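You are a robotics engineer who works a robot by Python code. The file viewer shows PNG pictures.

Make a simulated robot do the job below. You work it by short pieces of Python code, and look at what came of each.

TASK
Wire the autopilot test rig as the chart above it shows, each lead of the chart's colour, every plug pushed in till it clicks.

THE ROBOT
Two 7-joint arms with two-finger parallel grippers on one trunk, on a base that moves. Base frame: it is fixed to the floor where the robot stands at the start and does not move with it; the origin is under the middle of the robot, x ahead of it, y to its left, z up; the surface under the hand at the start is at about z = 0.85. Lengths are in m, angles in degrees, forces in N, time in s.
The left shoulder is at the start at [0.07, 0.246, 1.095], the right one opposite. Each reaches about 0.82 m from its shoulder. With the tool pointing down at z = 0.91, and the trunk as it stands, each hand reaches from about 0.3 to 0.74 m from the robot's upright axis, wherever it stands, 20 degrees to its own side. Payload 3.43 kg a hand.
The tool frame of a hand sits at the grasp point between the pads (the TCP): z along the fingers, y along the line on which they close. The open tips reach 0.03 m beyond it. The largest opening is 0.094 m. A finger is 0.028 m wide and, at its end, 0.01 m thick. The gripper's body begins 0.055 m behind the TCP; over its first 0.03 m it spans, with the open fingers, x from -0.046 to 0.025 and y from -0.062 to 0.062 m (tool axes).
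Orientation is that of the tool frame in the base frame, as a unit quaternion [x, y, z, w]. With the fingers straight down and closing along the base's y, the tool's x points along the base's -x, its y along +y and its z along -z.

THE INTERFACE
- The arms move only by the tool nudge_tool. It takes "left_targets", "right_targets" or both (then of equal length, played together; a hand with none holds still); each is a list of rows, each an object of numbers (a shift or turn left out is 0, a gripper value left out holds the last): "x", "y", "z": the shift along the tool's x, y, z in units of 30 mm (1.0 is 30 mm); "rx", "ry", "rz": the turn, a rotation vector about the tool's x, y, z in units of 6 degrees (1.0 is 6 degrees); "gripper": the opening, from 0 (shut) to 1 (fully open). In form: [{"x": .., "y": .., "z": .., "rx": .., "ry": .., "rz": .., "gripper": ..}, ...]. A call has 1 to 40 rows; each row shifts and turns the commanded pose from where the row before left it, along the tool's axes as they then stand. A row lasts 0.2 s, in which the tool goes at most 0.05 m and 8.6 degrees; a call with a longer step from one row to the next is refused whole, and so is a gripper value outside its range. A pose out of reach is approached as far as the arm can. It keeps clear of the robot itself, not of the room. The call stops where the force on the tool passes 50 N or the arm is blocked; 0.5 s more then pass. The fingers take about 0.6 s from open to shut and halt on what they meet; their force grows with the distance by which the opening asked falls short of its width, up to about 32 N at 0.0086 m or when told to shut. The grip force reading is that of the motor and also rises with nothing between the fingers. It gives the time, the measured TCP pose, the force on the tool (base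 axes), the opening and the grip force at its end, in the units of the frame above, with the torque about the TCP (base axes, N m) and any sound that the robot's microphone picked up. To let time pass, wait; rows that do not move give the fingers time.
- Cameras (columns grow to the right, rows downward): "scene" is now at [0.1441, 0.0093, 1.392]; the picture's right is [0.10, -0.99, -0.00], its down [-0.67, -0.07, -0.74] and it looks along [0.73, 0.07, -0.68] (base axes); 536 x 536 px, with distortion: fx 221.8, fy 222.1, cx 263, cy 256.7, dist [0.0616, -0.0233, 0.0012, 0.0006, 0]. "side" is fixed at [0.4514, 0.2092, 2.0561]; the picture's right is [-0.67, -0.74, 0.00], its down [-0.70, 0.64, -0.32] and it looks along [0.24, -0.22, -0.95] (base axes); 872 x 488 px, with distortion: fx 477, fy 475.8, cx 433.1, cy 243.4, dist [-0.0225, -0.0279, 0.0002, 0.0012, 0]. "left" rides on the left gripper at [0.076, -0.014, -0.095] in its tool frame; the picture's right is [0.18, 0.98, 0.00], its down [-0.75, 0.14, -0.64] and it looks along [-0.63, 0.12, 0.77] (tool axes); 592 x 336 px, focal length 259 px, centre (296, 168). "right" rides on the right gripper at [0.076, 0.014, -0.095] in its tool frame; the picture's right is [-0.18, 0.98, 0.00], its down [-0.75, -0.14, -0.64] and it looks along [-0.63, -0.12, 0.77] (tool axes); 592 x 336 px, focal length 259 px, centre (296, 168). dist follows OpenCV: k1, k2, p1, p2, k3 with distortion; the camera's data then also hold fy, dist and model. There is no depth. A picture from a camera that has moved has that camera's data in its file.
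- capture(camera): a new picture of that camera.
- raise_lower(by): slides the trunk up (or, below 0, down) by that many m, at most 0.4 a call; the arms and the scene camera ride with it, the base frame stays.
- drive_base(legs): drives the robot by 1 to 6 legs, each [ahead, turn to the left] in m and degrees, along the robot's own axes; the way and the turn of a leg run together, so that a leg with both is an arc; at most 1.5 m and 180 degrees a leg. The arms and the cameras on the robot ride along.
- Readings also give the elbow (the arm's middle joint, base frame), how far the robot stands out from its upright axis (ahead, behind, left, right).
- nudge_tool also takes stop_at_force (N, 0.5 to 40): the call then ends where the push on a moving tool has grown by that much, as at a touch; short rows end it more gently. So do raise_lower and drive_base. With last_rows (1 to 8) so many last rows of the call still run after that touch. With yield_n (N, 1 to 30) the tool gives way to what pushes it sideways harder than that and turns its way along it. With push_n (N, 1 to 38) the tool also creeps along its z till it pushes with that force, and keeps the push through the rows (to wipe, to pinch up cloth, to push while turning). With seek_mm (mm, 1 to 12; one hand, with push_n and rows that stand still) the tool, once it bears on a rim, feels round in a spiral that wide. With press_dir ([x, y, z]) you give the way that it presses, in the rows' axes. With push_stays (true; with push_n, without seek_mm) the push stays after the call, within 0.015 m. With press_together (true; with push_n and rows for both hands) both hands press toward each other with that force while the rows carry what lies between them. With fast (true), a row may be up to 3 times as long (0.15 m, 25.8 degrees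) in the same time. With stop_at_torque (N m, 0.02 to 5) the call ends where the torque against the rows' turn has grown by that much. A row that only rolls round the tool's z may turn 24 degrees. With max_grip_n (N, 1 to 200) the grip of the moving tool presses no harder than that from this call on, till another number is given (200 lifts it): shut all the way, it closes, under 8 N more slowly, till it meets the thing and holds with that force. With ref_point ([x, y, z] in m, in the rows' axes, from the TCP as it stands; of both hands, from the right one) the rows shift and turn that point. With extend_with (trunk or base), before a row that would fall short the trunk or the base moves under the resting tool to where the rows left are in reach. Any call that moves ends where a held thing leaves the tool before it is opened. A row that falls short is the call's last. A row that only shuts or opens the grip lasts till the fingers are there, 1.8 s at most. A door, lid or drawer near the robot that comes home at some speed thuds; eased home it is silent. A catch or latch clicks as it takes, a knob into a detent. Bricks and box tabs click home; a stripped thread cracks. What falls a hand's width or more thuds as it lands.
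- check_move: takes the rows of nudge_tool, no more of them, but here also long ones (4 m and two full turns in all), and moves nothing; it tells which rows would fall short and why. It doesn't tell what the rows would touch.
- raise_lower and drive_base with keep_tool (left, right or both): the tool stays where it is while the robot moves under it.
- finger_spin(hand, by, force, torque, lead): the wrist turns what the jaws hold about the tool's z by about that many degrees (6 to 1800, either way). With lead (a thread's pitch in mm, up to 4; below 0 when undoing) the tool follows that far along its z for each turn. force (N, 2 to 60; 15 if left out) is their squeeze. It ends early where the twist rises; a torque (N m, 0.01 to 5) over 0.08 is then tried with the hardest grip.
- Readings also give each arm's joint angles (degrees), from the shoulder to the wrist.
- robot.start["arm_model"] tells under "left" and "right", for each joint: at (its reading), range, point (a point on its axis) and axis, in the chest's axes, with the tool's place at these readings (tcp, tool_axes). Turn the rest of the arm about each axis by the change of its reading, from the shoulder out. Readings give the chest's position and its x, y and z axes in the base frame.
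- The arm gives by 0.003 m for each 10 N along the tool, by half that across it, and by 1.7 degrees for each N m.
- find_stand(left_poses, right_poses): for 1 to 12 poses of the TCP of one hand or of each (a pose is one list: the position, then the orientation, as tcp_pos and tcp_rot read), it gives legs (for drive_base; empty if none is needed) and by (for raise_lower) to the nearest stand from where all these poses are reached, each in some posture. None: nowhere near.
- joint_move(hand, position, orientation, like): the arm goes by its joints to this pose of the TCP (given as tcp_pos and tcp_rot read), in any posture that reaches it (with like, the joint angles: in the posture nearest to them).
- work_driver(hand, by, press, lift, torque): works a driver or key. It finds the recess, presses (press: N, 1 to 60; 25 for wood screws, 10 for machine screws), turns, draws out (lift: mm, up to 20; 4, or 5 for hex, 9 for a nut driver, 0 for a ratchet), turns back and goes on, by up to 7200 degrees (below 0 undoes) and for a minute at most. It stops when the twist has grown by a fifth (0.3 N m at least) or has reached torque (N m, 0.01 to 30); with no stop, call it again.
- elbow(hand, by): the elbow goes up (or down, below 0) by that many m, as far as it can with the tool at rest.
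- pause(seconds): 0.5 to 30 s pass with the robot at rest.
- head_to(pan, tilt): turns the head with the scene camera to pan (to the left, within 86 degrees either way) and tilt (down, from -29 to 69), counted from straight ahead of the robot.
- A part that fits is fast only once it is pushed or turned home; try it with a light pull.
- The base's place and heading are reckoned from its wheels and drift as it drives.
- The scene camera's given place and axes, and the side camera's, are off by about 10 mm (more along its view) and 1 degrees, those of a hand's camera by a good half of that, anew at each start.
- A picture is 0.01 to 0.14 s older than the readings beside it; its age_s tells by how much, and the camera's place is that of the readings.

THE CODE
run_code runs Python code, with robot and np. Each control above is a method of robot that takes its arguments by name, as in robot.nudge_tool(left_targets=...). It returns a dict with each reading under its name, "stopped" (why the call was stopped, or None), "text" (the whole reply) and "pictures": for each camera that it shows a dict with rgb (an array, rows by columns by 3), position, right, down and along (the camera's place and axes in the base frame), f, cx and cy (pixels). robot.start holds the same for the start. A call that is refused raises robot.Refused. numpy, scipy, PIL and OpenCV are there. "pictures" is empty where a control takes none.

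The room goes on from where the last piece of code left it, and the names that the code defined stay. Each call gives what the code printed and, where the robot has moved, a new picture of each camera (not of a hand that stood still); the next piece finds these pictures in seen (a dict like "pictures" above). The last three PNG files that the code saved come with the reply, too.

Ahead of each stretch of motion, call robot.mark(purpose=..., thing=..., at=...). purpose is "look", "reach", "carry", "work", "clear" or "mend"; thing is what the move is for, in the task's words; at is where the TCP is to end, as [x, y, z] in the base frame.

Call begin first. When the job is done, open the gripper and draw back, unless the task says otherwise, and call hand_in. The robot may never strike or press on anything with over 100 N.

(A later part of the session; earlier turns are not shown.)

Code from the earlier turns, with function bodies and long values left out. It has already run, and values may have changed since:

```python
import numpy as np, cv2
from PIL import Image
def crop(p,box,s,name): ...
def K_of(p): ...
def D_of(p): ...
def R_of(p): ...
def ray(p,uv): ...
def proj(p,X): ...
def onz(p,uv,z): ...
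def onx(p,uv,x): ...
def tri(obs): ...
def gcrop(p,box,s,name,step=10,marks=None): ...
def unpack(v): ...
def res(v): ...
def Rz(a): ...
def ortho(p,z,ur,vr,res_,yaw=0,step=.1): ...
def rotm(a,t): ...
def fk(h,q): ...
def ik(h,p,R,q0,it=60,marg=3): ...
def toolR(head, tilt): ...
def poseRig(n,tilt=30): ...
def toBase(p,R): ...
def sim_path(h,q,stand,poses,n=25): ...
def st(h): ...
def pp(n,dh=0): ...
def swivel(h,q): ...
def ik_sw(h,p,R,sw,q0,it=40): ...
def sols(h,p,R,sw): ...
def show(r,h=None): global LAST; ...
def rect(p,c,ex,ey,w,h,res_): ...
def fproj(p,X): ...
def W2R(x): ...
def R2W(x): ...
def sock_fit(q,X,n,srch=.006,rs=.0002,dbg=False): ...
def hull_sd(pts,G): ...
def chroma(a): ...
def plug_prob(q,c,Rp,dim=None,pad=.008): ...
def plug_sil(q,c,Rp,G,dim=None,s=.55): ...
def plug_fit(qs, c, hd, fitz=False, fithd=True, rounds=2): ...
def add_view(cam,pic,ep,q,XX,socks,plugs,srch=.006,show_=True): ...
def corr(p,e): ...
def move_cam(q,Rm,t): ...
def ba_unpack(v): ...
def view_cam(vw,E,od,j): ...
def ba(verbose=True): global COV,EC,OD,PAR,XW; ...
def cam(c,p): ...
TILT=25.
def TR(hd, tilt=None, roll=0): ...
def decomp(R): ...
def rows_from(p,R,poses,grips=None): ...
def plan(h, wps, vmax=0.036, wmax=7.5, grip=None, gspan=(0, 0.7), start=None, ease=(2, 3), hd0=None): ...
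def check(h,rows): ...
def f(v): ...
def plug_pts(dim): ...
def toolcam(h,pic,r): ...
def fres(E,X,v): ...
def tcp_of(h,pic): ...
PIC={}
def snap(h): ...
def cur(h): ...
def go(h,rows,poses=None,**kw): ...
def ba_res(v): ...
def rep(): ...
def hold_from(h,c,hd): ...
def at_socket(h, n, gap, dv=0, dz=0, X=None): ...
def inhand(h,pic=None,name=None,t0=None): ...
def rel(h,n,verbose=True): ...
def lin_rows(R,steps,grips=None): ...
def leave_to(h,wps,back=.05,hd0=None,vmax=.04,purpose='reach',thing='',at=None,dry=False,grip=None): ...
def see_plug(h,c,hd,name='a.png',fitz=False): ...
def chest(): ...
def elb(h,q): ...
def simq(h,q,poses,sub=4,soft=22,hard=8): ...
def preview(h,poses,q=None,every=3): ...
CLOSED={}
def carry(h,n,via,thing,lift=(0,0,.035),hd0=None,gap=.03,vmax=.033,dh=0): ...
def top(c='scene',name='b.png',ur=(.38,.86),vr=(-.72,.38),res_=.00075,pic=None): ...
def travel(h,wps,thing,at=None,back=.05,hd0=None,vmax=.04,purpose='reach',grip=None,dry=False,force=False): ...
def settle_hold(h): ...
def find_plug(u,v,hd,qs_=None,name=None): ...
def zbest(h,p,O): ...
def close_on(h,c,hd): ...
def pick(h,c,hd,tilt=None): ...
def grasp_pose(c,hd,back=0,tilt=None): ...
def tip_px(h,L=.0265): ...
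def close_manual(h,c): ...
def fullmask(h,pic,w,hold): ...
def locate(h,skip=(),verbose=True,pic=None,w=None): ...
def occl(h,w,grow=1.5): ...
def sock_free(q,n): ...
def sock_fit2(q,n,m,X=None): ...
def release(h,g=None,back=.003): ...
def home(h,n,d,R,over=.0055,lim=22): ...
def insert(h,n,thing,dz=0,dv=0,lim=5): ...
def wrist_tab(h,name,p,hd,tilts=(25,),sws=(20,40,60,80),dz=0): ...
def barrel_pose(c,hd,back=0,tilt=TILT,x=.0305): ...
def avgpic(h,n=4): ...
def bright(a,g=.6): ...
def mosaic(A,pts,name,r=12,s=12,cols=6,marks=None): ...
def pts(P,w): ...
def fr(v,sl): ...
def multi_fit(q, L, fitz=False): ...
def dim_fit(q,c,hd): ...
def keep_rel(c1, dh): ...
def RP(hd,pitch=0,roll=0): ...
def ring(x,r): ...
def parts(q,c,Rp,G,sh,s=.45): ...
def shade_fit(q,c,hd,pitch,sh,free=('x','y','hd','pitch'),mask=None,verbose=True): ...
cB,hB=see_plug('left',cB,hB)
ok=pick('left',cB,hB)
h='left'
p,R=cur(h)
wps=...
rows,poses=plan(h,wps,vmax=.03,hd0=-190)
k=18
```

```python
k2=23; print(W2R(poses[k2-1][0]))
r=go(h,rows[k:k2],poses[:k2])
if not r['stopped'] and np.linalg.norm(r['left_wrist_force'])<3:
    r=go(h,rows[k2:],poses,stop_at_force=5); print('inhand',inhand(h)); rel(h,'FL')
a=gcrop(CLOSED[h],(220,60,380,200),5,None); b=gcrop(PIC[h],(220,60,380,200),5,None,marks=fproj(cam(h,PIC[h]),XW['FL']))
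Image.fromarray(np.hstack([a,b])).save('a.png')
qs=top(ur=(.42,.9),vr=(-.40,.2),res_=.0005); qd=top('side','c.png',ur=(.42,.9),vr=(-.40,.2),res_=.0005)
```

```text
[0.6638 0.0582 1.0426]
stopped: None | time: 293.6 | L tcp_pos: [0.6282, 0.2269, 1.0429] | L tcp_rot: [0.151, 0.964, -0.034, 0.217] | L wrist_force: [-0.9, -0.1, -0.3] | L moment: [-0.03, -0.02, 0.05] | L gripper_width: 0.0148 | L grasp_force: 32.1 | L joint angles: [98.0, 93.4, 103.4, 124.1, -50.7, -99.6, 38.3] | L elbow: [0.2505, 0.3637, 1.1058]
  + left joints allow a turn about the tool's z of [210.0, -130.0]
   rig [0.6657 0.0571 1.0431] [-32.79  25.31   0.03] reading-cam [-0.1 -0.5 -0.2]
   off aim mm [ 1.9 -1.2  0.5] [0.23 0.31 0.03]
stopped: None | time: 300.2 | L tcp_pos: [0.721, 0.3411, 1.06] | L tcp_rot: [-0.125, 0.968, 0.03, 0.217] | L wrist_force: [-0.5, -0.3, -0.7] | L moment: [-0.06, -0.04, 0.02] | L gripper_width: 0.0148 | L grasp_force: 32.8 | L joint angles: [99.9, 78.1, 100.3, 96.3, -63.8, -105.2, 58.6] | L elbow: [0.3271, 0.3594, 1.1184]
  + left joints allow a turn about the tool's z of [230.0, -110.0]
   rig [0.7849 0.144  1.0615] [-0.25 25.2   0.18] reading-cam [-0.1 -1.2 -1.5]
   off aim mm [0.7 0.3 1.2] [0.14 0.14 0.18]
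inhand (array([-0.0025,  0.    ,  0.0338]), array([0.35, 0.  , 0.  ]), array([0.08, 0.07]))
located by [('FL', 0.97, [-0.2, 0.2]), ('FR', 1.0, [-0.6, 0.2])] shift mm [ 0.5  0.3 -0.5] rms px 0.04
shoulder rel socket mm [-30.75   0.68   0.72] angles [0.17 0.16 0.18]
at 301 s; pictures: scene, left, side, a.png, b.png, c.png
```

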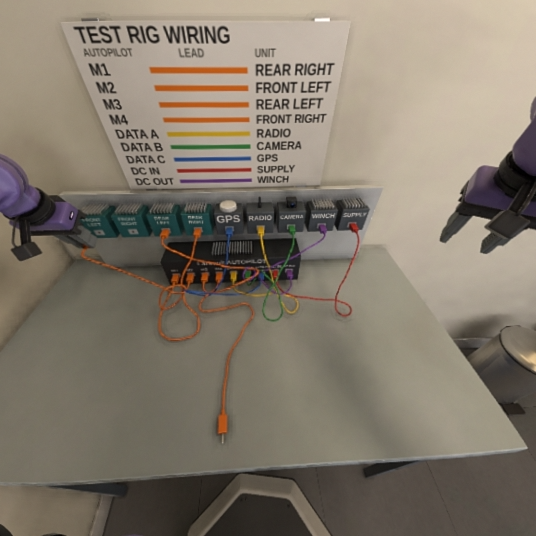

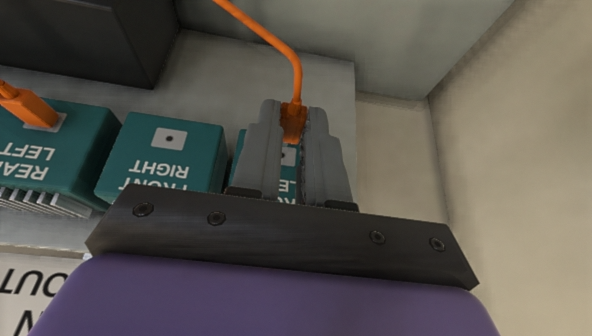

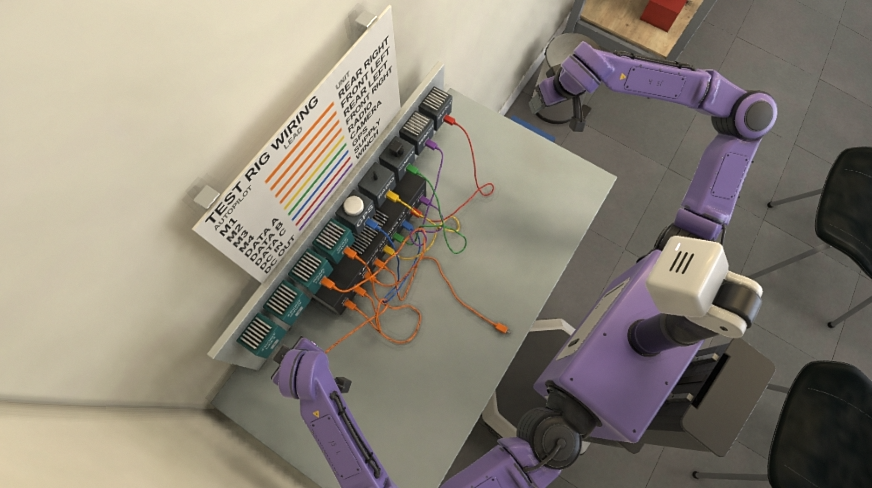

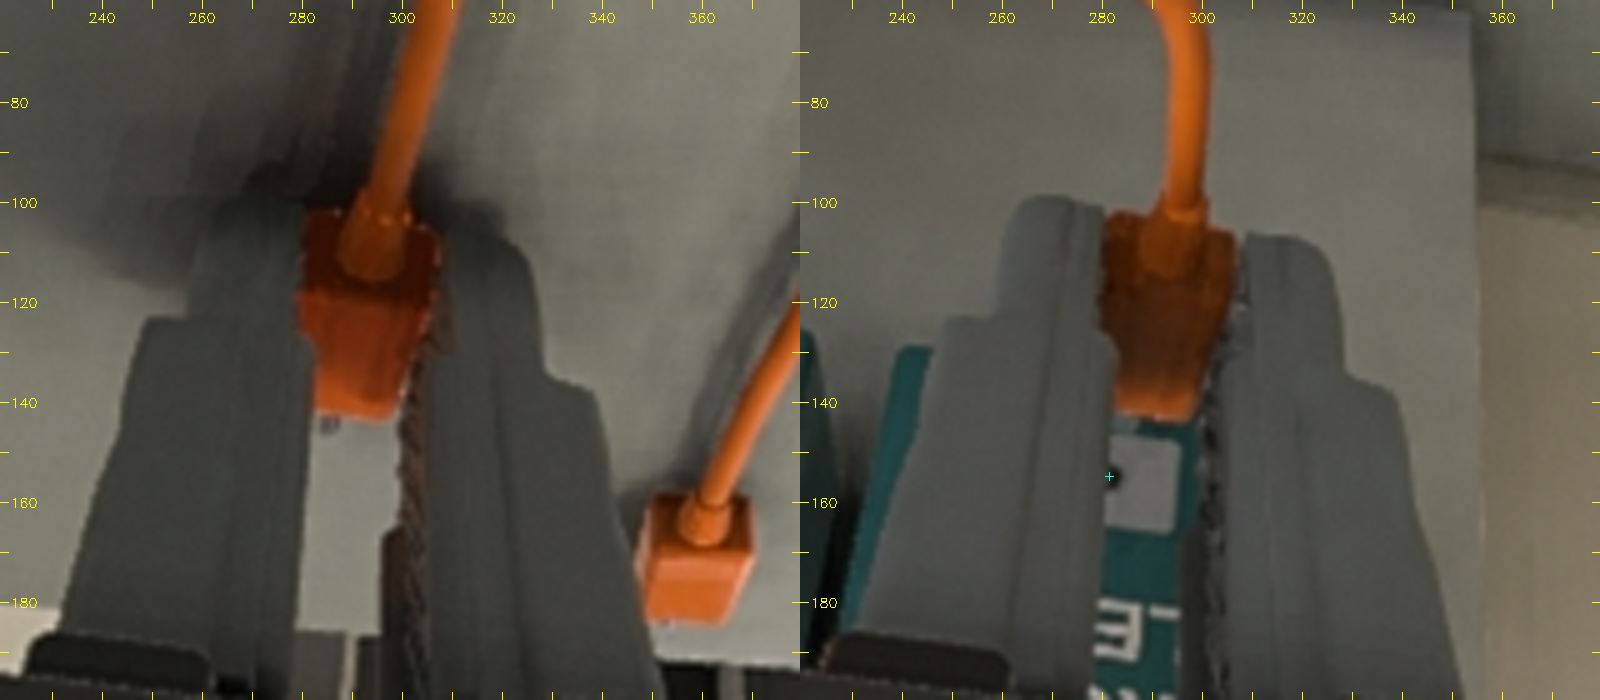

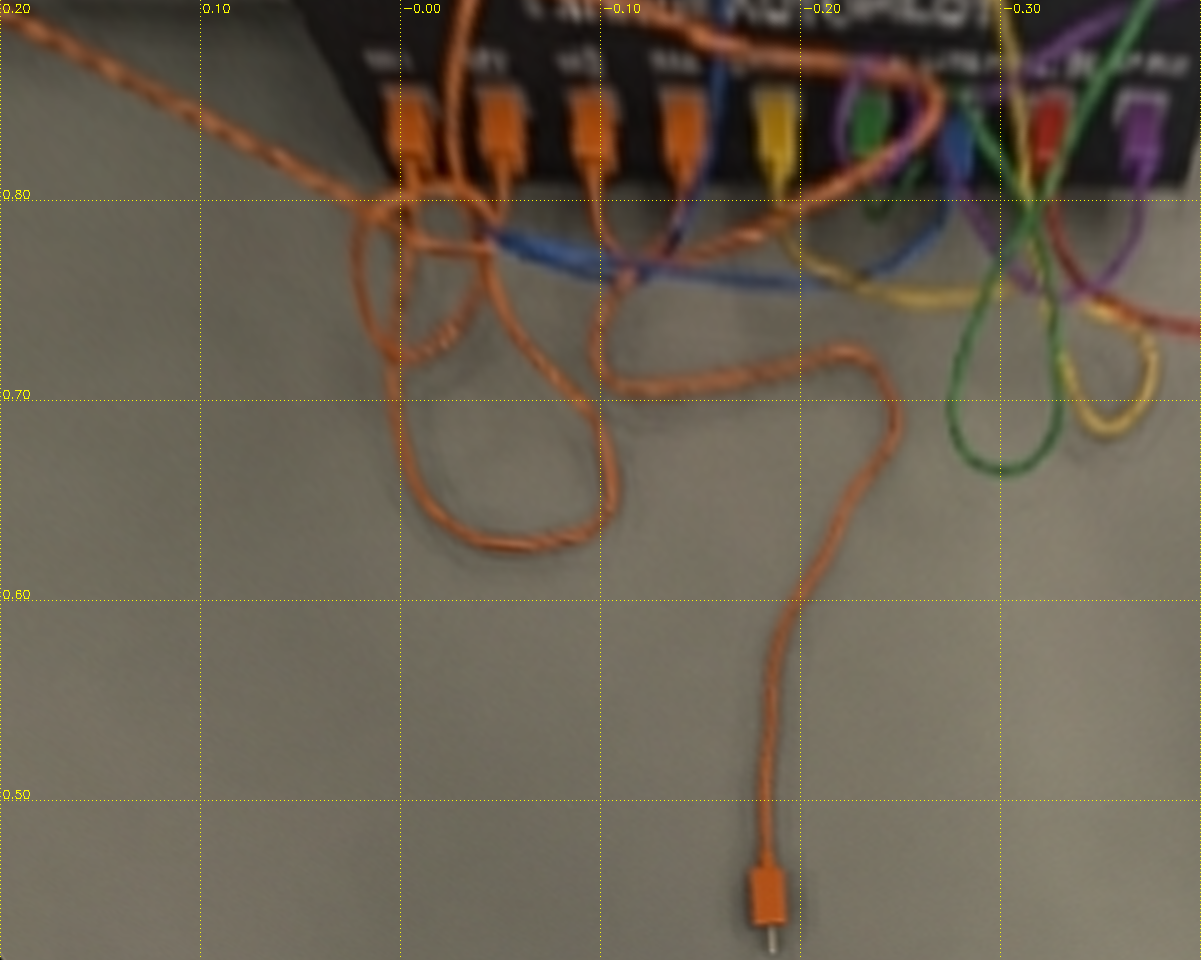

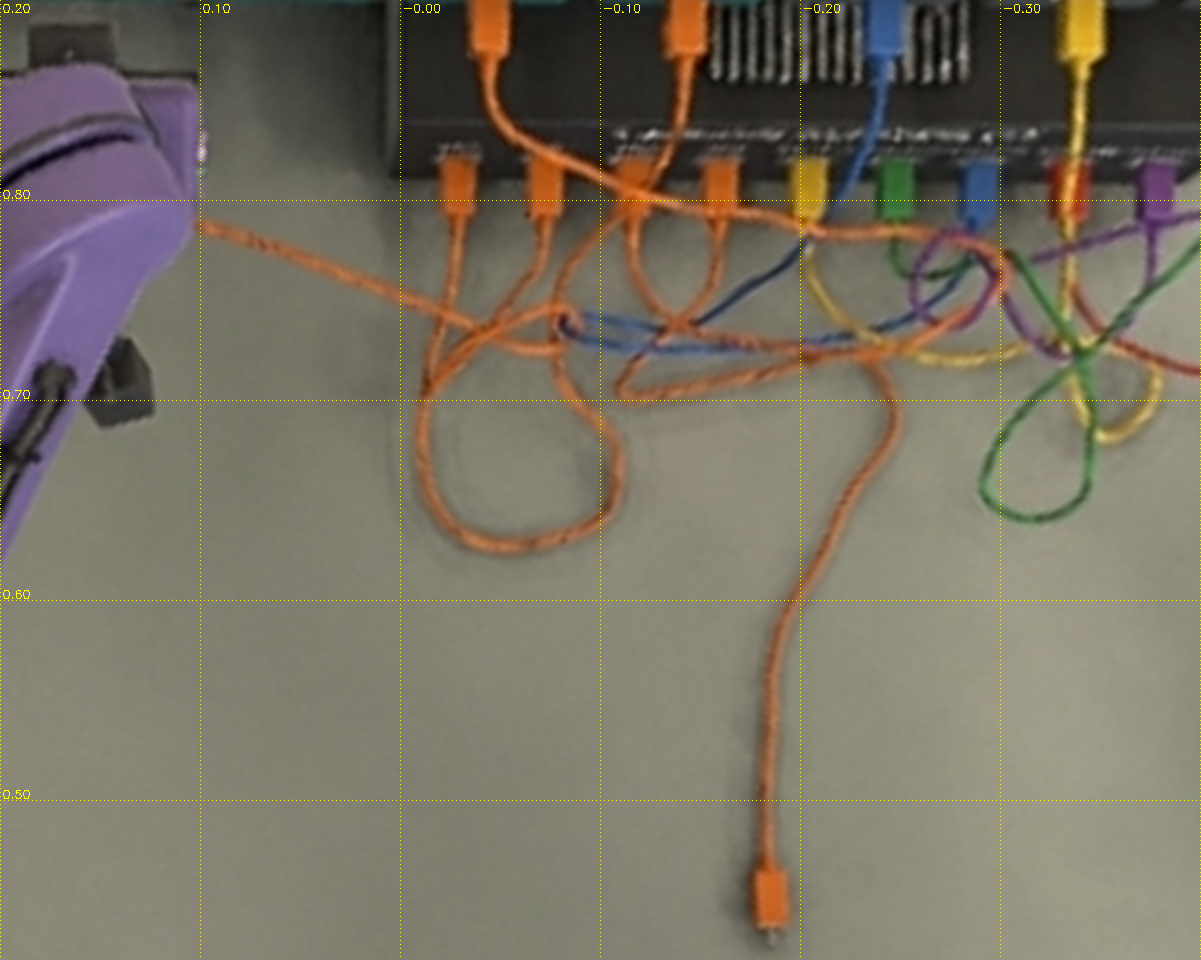

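```python
settle_hold('left'); ok=insert('left','FL','M2 orange lead into FRONT LEFT')
```

```text
stopped: stopped in row 9 (left hand): the force on the tool changed by as much as was asked; the commanded pose now lies on the row's line, as far along as the tool got | time: 303.1 | L tcp_pos: [0.7453, 0.3469, 1.0587] | L tcp_rot: [-0.127, 0.967, 0.025, 0.218] | L wrist_force: [2.2, 0.0, -1.0] | L moment: [0.01, -0.14, 0.08] | L gripper_width: 0.0148 | L grasp_force: 31.8 | L joint angles: [99.9, 74.0, 99.4, 90.3, -65.0, -103.3, 56.1] | L elbow: [0.3471, 0.3501, 1.1207]
  + left joints allow a turn about the tool's z of [230.0, -110.0]
  + stopped in row 9 (left hand) the force on the tool changed by as much as was asked; the commanded pose now lies on the row's line, as far along as the tool got
   rig [0.8092 0.1442 1.0593] [-0.11 25.38 -0.32] reading-cam [ 0.5 -2.  -0.6]
located by [('FR', 0.99, [-0.3, -0.8])] shift mm [ 0.7 -0.1  0.3] rms px 0.03
shoulder rel socket mm [-5.91  0.39 -0.72] angles [ 0.31  0.34 -0.33]
inhand (array([-0.0025,  0.    ,  0.0338]), array([ 0.19,  0.  , -0.  ]), array([0.07, 0.06]))
stopped: None | time: 304.9 | L tcp_pos: [0.7514, 0.3483, 1.0589] | L tcp_rot: [-0.125, 0.969, 0.025, 0.21] | L wrist_force: [-9.7, -3.9, -3.5] | L moment: [-0.1, 0.4, 0.03] | L gripper_width: 0.0148 | L grasp_force: 32.6 | L joint angles: [100.2, 71.6, 98.9, 86.8, -64.3, -104.3, 55.3] | L elbow: [0.3603, 0.3519, 1.1213]
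  + left joints allow a turn about the tool's z of [230.0, -120.0]
  + heard snap
   rig [0.8179 0.143  1.0599] [-0.32 24.38 -0.19] reading-cam [-2. -1. -1.]
located by [('FR', 1.0, [-0.8, -0.2])] shift mm [-0.2  0.9  0.2] rms px 0.04
shoulder rel socket mm [ 1.34  0.24 -0.44] angles [ 0.1  -0.66 -0.2 ]
inhand (array([-0.0025,  0.    ,  0.0338]), array([0.12, 0.  , 0.  ]), array([0.07, 0.06]))
CLICKED
at 305 s; pictures: scene, left, side, a.png
```

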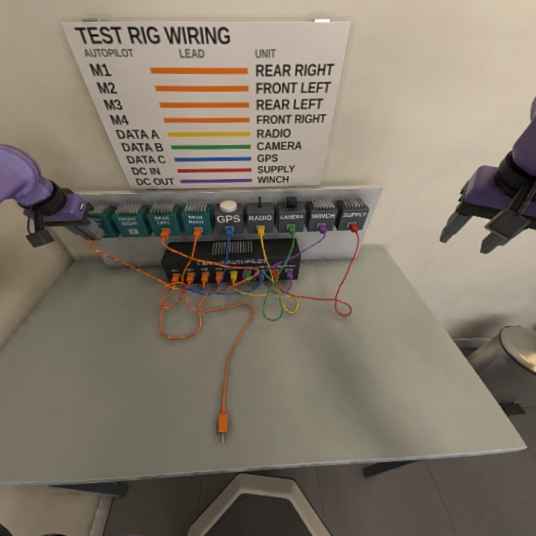

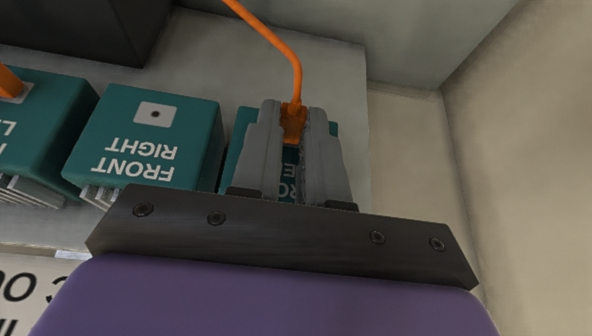

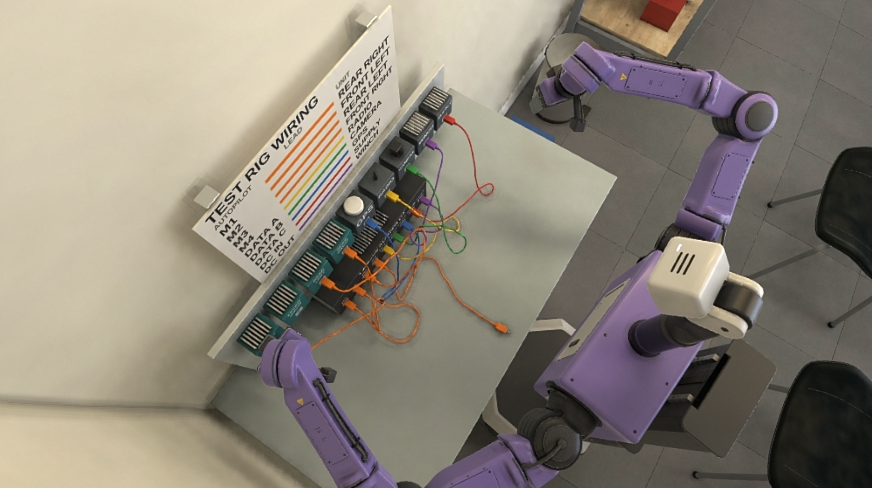

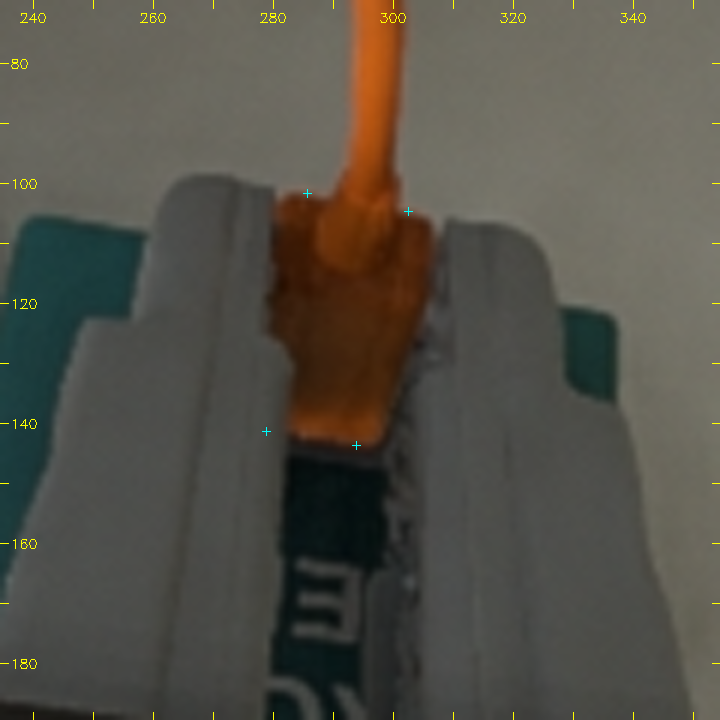

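```python
release('left',back=.004)
qs=top(ur=(.42,.9),vr=(-.40,.2),res_=.0005); qd=top('side','c.png',ur=(.42,.9),vr=(-.40,.2),res_=.0005)
cC,hC=find_plug(.451,-.184,182); hC-=360
wps=[(np.array([.68,.06,1.10]),-35,TILT),(np.array([.56,-.10,1.04]),-115,TILT),(grasp_pose(cC,hC,.06),hC,TILT)]
r=travel('left',wps,"M4 lead's free orange plug",at=R2W(grasp_pose(cC,hC)),hd0=0)
if r is not None: cC,hC=see_plug('left',cC,hC)
```

```text
stopped: None | time: 306.1 | L tcp_pos: [0.7508, 0.35, 1.0595] | L tcp_rot: [-0.126, 0.968, 0.026, 0.214] | L wrist_force: [0.3, -0.2, 0.5] | L moment: [-0.02, 0.02, 0.0] | L gripper_width: 0.0301 | L grasp_force: 0.2 | L joint angles: [100.4, 72.4, 98.9, 87.8, -64.6, -103.8, 55.4] | L elbow: [0.3565, 0.3527, 1.1253]
  + left joints allow a turn about the tool's z of [230.0, -120.0]
plug [ 0.4516 -0.1838  0.8564] 183.4 0.073
28 every row is in reach
   0 [ 102.   72.   99.   88.  -63. -107.   57.] [0.435 0.247 1.126] 102
   5 [ 106.   85.  103.  112.  -45. -112.   47.] [0.376 0.275 1.119] 104
   10 [ 105.   87.  104.  123.  -31. -109.   21.] [0.369 0.277 1.117] 101
   15 [ 101.   79.  103.  127.  -24. -106.   -4.] [0.405 0.263 1.12 ] 96
   20 [  95.   66.  101.  129.  -21. -108.  -26.] [0.464 0.228 1.116] 93
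   25 [  87.   50.   98.  127.  -26. -114.  -45.] [0.523 0.168 1.089] 94
   27 [  85.   47.   97.  127.  -27. -115.  -48.] [0.531 0.155 1.082] 94
stopped: None | time: 312.2 | L tcp_pos: [0.5213, -0.0465, 0.9376] | L tcp_rot: [0.964, 0.154, -0.213, 0.034] | L wrist_force: [0.1, 0.3, 0.6] | L moment: [-0.02, -0.03, 0.01] | L gripper_width: 0.0301 | L grasp_force: 0.0 | L joint angles: [85.3, 46.5, 97.0, 126.5, -27.3, -115.0, -48.7] | L elbow: [0.4723, 0.2908, 1.0825]
  + left joints allow a turn about the tool's z of [160.0, -320.0]
   rig [ 0.4921 -0.1792  0.937 ] [-176.67   24.97   -0.05] reading-cam [-0.6 -0.6  0.6]
   off aim mm [-0.3  2.2 -2.1] [-0.03 -0.03 -0.05]
no sockets seen
plug [ 0.4536 -0.1828  0.8564] -176.3 err 0.065 moved mm [2.  1.1 0. ]
at 312 s; pictures: scene, left, side, b.png, c.png, a.png
```

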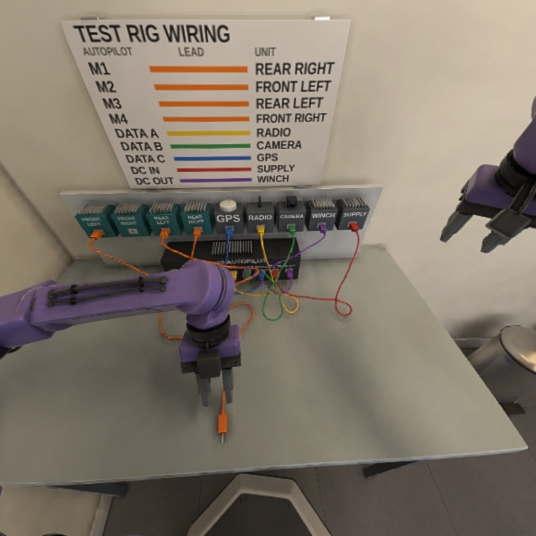

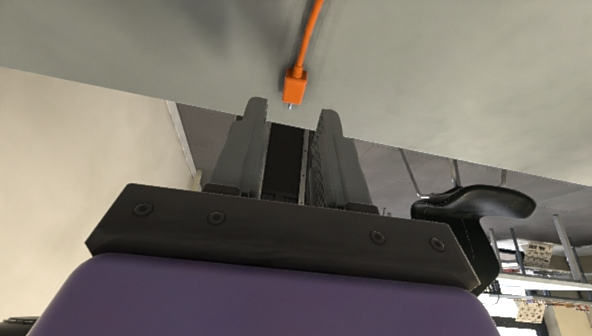

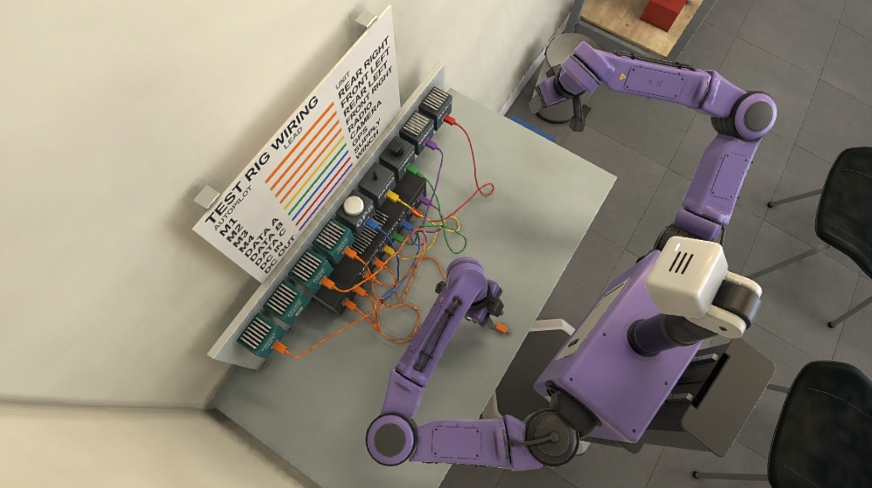

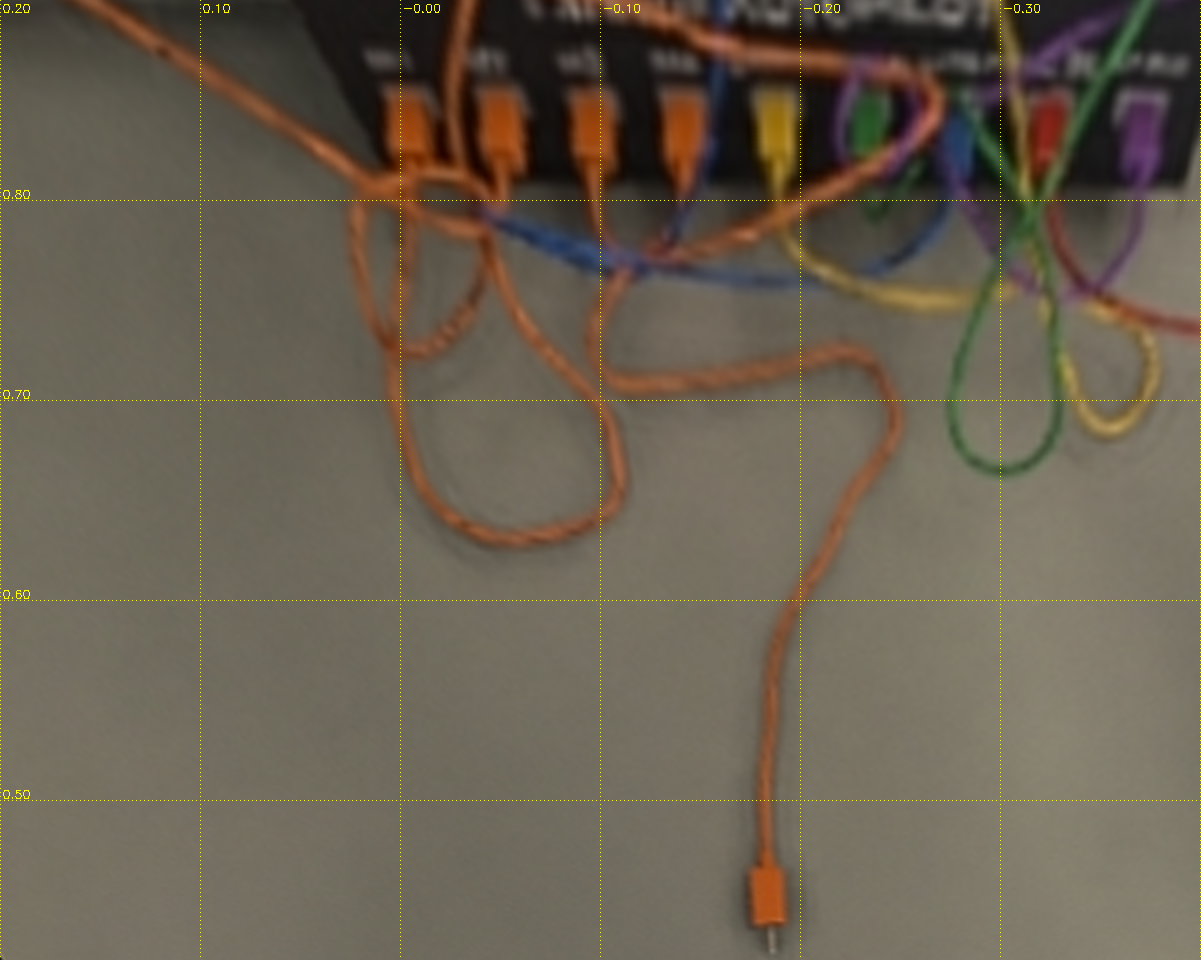

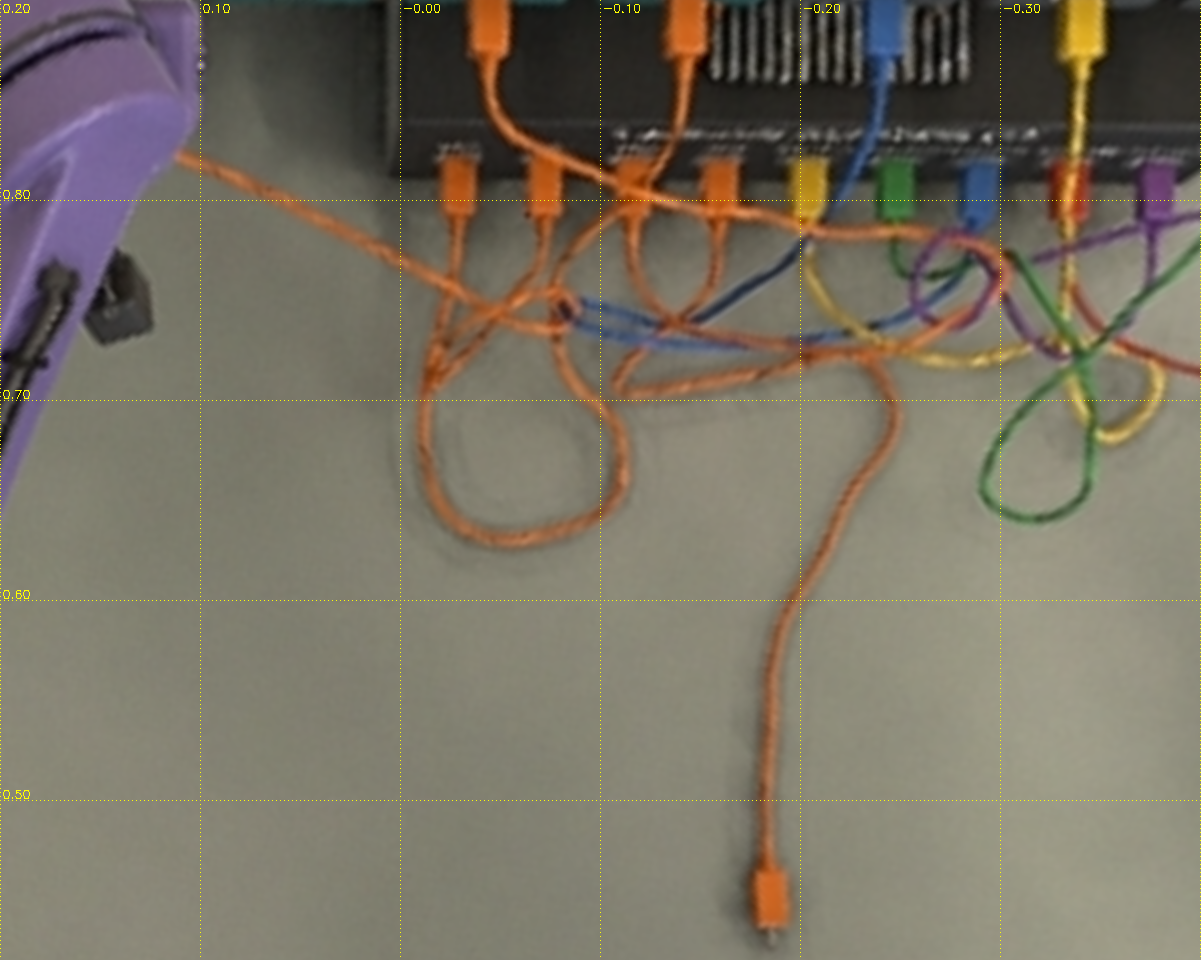

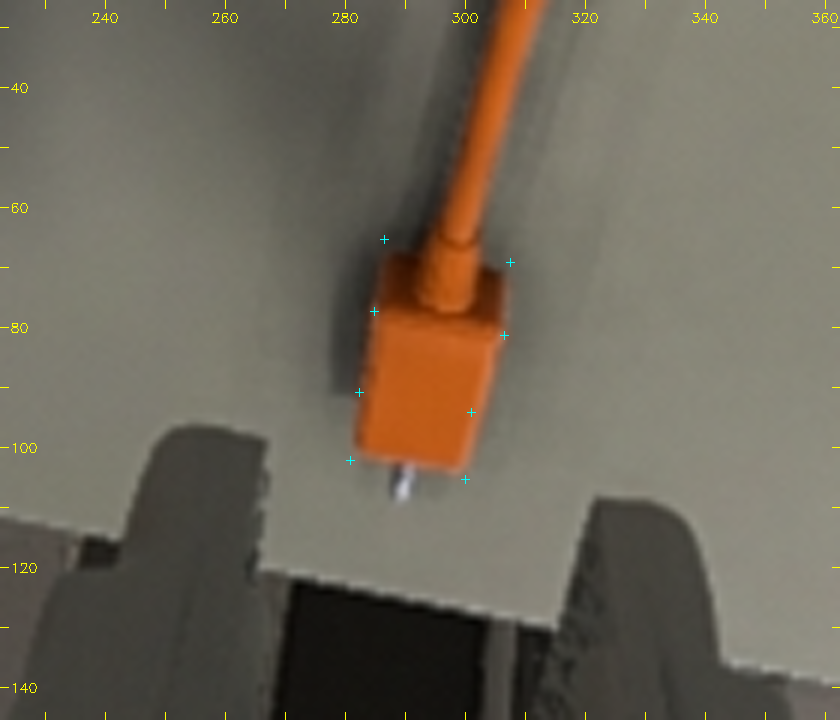

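```python
ok=pick('left',cC,hC); print(ok)
if ok:
    ok=carry('left','FR',[(np.array([.53,-.12,.985]),-118,TILT),(np.array([.62,-.025,1.045]),-55,TILT),(np.array([.725,.048,1.072]),-8,TILT)],'M4 orange lead to FRONT RIGHT',lift=(.004,.004,.035),hd0=-177,gap=.032,dh=4)
    print(ok)
qs=top(ur=(.42,.9),vr=(-.40,.2),res_=.0005); qd=top('side','c.png',ur=(.42,.9),vr=(-.40,.2),res_=.0005)
```

```text
stopped: None | time: 313.7 | L tcp_pos: [0.5011, -0.056, 0.8837] | L tcp_rot: [0.964, 0.155, -0.213, 0.034] | L wrist_force: [-0.6, 0.0, 0.1] | L moment: [0.01, -0.02, -0.01] | L gripper_width: 0.0301 | L grasp_force: 0.1 | L joint angles: [77.0, 46.4, 94.7, 129.7, -39.7, -109.6, -49.8] | L elbow: [0.47, 0.2845, 1.0472]
  + left joints allow a turn about the tool's z of [160.0, -320.0]
   rig [ 0.4689 -0.1828  0.8835] [-176.61   24.94   -0.08] reading-cam [ 0.6 -0.9  0.2]
   off aim mm [-0.1 -1.1 -1.3] [-0.35 -0.06 -0.08]
no sockets seen
fingertips in plug frame mm [-2.9  0.3 -0. ] turn -0.1 err 0.09 force [-0.6, 0.0, 0.1]
stopped: None | time: 314.2 | L tcp_pos: [0.502, -0.0557, 0.8849] | L tcp_rot: [0.963, 0.16, -0.214, 0.034] | L wrist_force: [-0.5, 0.2, -0.2] | L moment: [0.01, 0.0, -0.01] | L gripper_width: 0.0146 | L grasp_force: 32.1 | L joint angles: [77.1, 46.5, 94.8, 129.8, -39.7, -109.3, -49.5] | L elbow: [0.47, 0.2845, 1.0472]
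  + left_mean force [-0.11, -0.21, -0.21]
  + right_mean force [0.08, 0.23, 0.07]
  + left joints allow a turn about the tool's z of [160.0, -320.0]
   rig [ 0.469  -0.183   0.8842] [-176.13   24.91   -0.1 ] reading-cam [ 1.5 -0.7  0.7]
no sockets seen
inhand (array([-0.0031,  0.    ,  0.032 ]), array([ 0.73,  0.  , -0.  ]), array([-0.11, -0.12]))
HOLD {'t': array([-0.0031,  0.    ,  0.032 ]), 'tilt': np.float64(24.925344005561676)} plug frame [ 16.2689   0.     -27.6858]
True
27 every row is in reach
   0 [  79.   47.   95.  131.  -37. -110.  -48.] [0.525 0.16  1.058] 96
   5 [  88.   64.  101.  134.  -31. -103.  -30.] [0.472 0.223 1.096] 93
   10 [ 92.  80. 103. 136. -34. -96.  -9.] [0.406 0.264 1.107] 93
   15 [ 97.  88. 105. 133. -40. -97.  19.] [0.365 0.279 1.109] 96
   20 [  99.   86.  106.  125.  -50. -105.   53.] [0.375 0.276 1.113] 99
   25 [  98.   72.  102.  103.  -63. -109.   72.] [0.439 0.246 1.12 ] 99
   26 [  98.   70.  102.  101.  -64. -108.   72.] [0.444 0.242 1.12 ] 99
stopped: None | time: 320.1 | L tcp_pos: [0.7421, 0.2564, 1.0588] | L tcp_rot: [-0.121, 0.969, 0.028, 0.212] | L wrist_force: [0.2, 0.2, -0.1] | L moment: [0.01, -0.02, 0.05] | L gripper_width: 0.0146 | L grasp_force: 32.4 | L joint angles: [99.9, 69.9, 99.9, 100.9, -64.0, -107.8, 72.1] | L elbow: [0.3701, 0.3474, 1.1247]
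  + left joints allow a turn about the tool's z of [250.0, -100.0]
   rig [0.7852 0.0559 1.0598] [-0.8  24.73  0.16] reading-cam [-2.1 -0.3 -1. ]
   off aim mm [ 1.6 -3.6  1.4] [-0.41 -0.2   0.16]
inhand (array([-0.0034,  0.    ,  0.0321]), array([ 0.32,  0.  , -0.  ]), array([-0.15, -0.15]))
located by [('FR', 0.96, [-0.9, 0.1])] shift mm [-0.8  0.8  0.2] rms px 0.04
shoulder rel socket mm [-31.21  -2.82   1.54] angles [-0.39 -0.17  0.17]
True
at 320 s; pictures: scene, left, side, a.png, b.png, c.png
```

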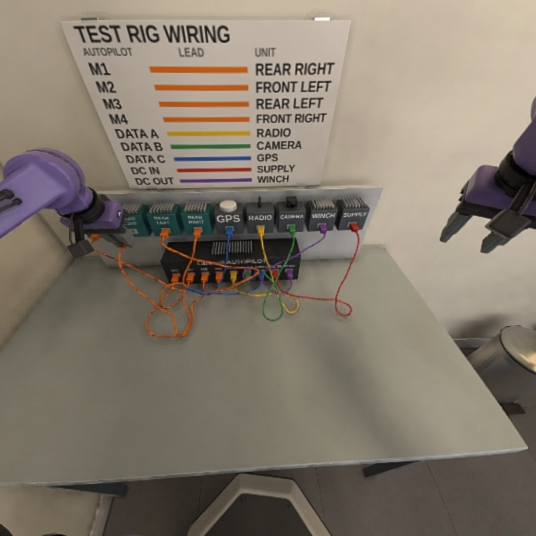

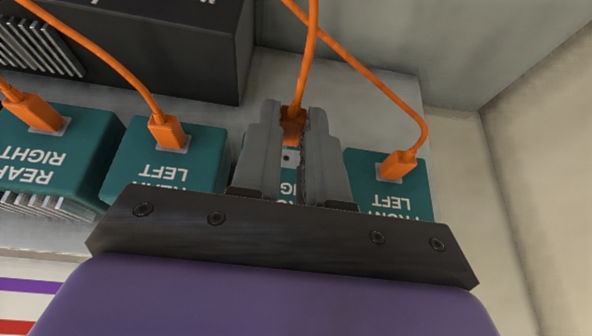

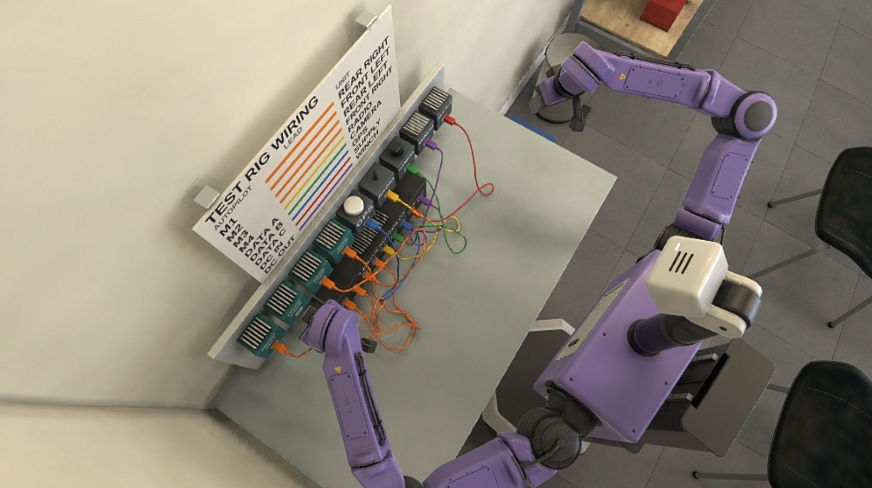

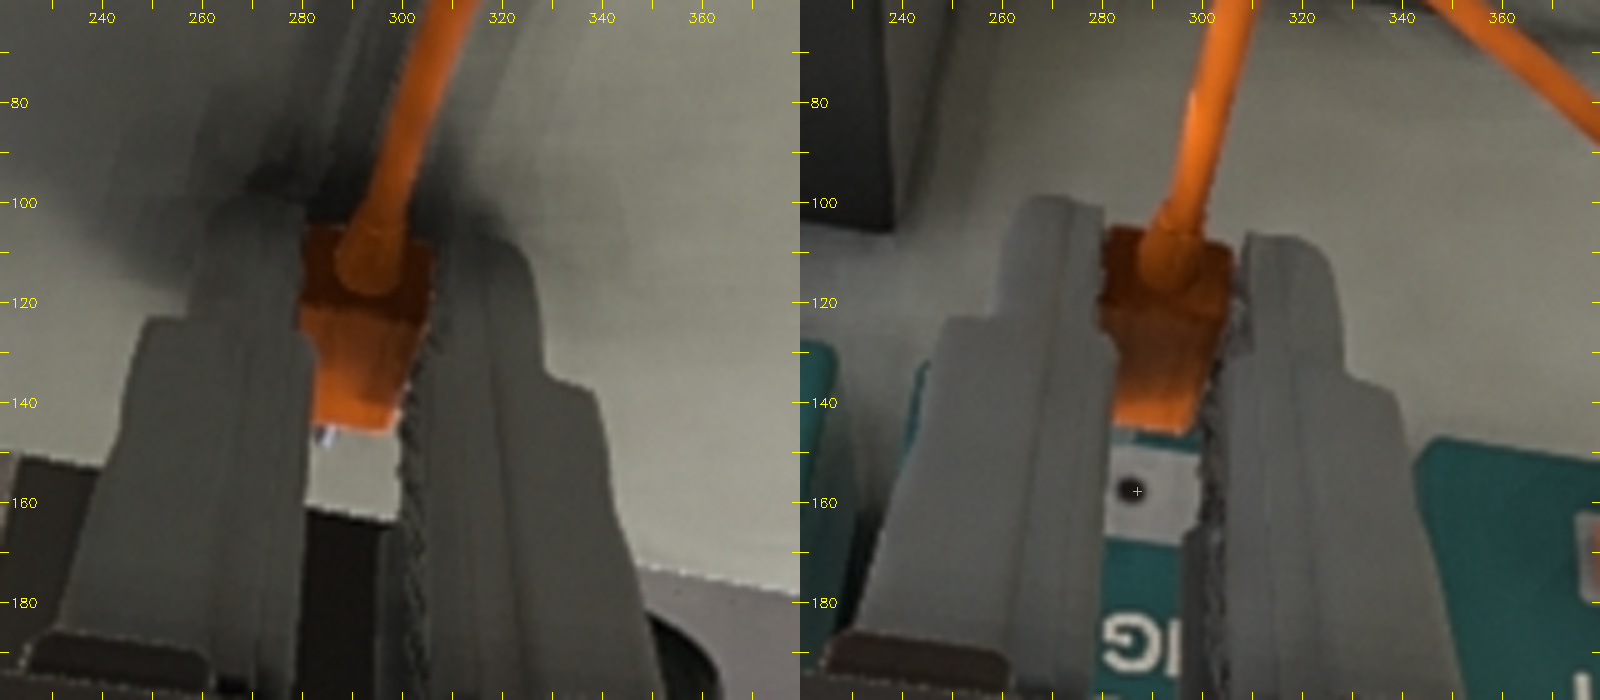

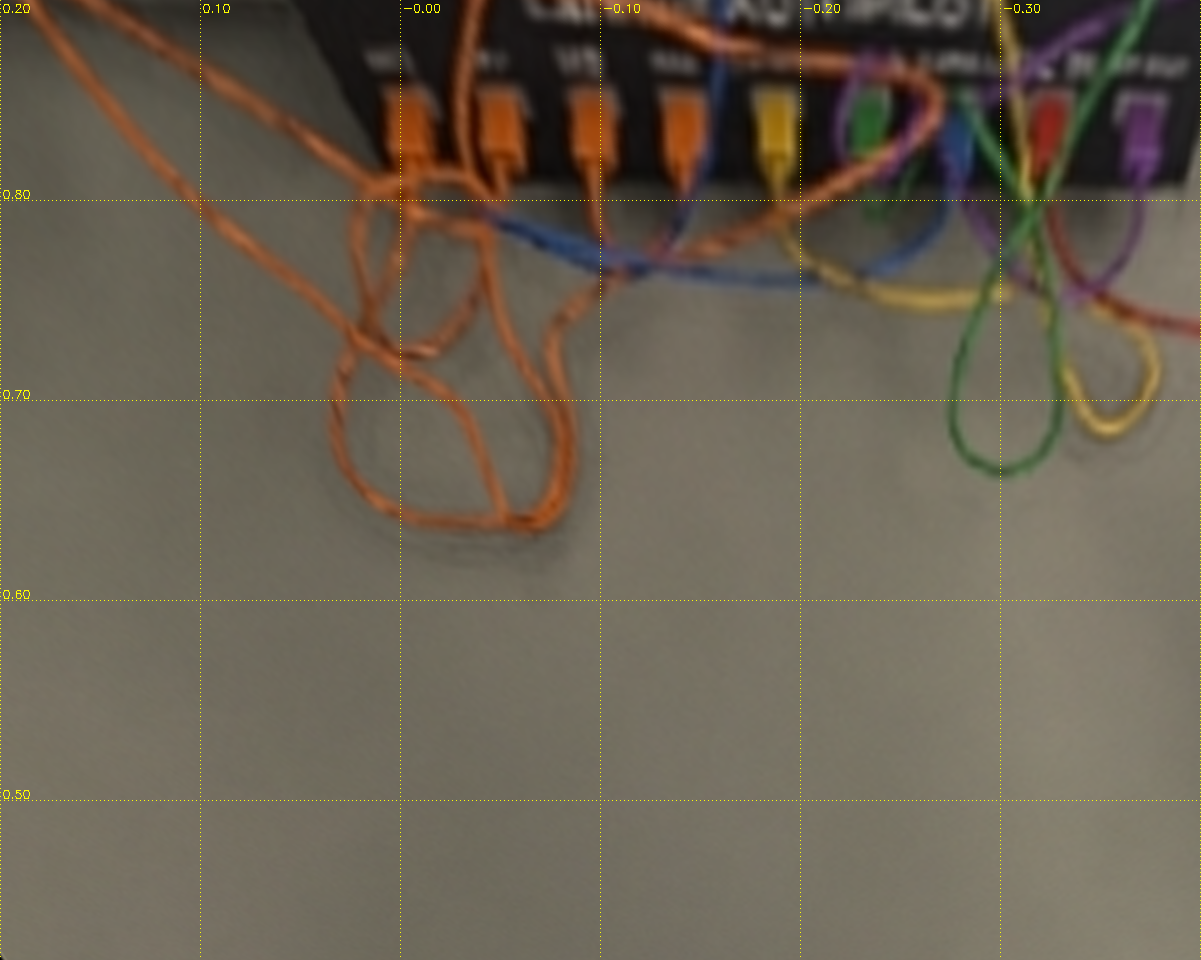

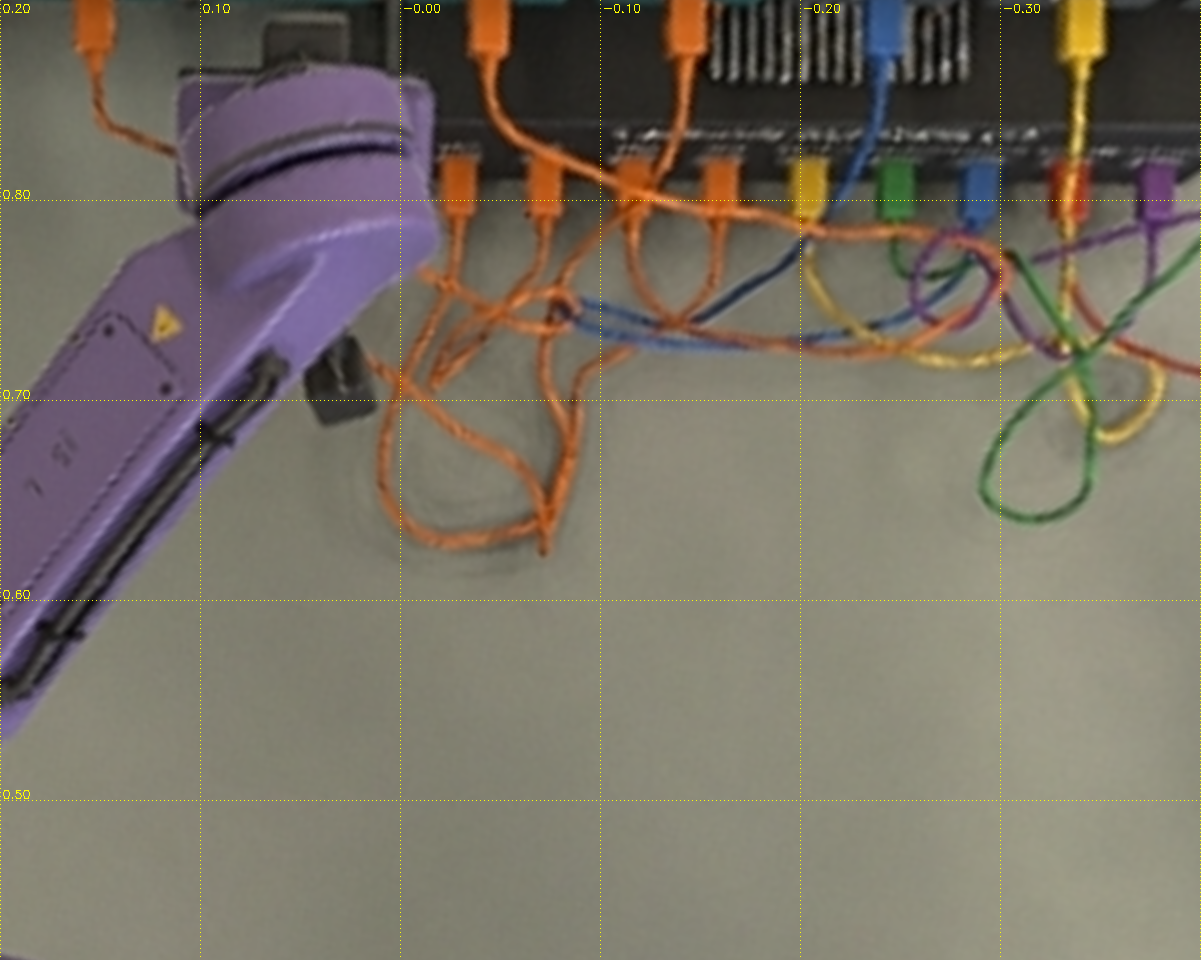

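```python
settle_hold('left'); ok=insert('left','FR','M4 orange lead into FRONT RIGHT')
```

```text
stopped: stopped in row 9 (left hand): the force on the tool changed by as much as was asked; the commanded pose now lies on the row's line, as far along as the tool got | time: 322.3 | L tcp_pos: [0.7614, 0.2656, 1.0565] | L tcp_rot: [-0.124, 0.968, 0.024, 0.219] | L wrist_force: [1.1, -2.7, 1.4] | L moment: [-0.09, -0.08, -0.11] | L gripper_width: 0.0146 | L grasp_force: 32.5 | L joint angles: [96.6, 68.1, 102.8, 97.0, -66.3, -106.1, 69.3] | L elbow: [0.3763, 0.3459, 1.1216]
  + left joints allow a turn about the tool's z of [240.0, -100.0]
  + stopped in row 9 (left hand) the force on the tool changed by as much as was asked; the commanded pose now lies on the row's line, as far along as the tool got
   rig [0.8029 0.0594 1.0578] [-0.56 25.45 -0.55] reading-cam [ 1.3  0.1 -1.3]
no sockets seen
shoulder rel socket mm [-12.31  -0.32  -0.46] angles [-0.17  0.52 -0.55]
inhand (array([-0.0033,  0.    ,  0.0321]), array([0.1, 0. , 0. ]), array([-0.19, -0.19]))
stopped: None | time: 324.7 | L tcp_pos: [0.7729, 0.2678, 1.0575] | L tcp_rot: [-0.123, 0.969, 0.022, 0.212] | L wrist_force: [-13.6, -6.6, -0.5] | L moment: [-0.25, 0.35, -0.1] | L gripper_width: 0.0146 | L grasp_force: 32.2 | L joint angles: [96.9, 65.2, 102.1, 92.2, -66.0, -106.2, 67.5] | L elbow: [0.3939, 0.3387, 1.1239]
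  + left joints allow a turn about the tool's z of [240.0, -100.0]
  + heard snap
   rig [0.8153 0.0593 1.0595] [-0.63 24.57 -0.55] reading-cam [ 0.5 -0.7 -2. ]
no sockets seen
shoulder rel socket mm [-0.28 -0.34  1.01] angles [-0.25 -0.36 -0.55]
inhand (array([-0.0034,  0.    ,  0.0321]), array([ 0.16,  0.  , -0.  ]), array([-0.14, -0.14]))
CLICKED
at 325 s; pictures: scene, right, left, side, a.png
```

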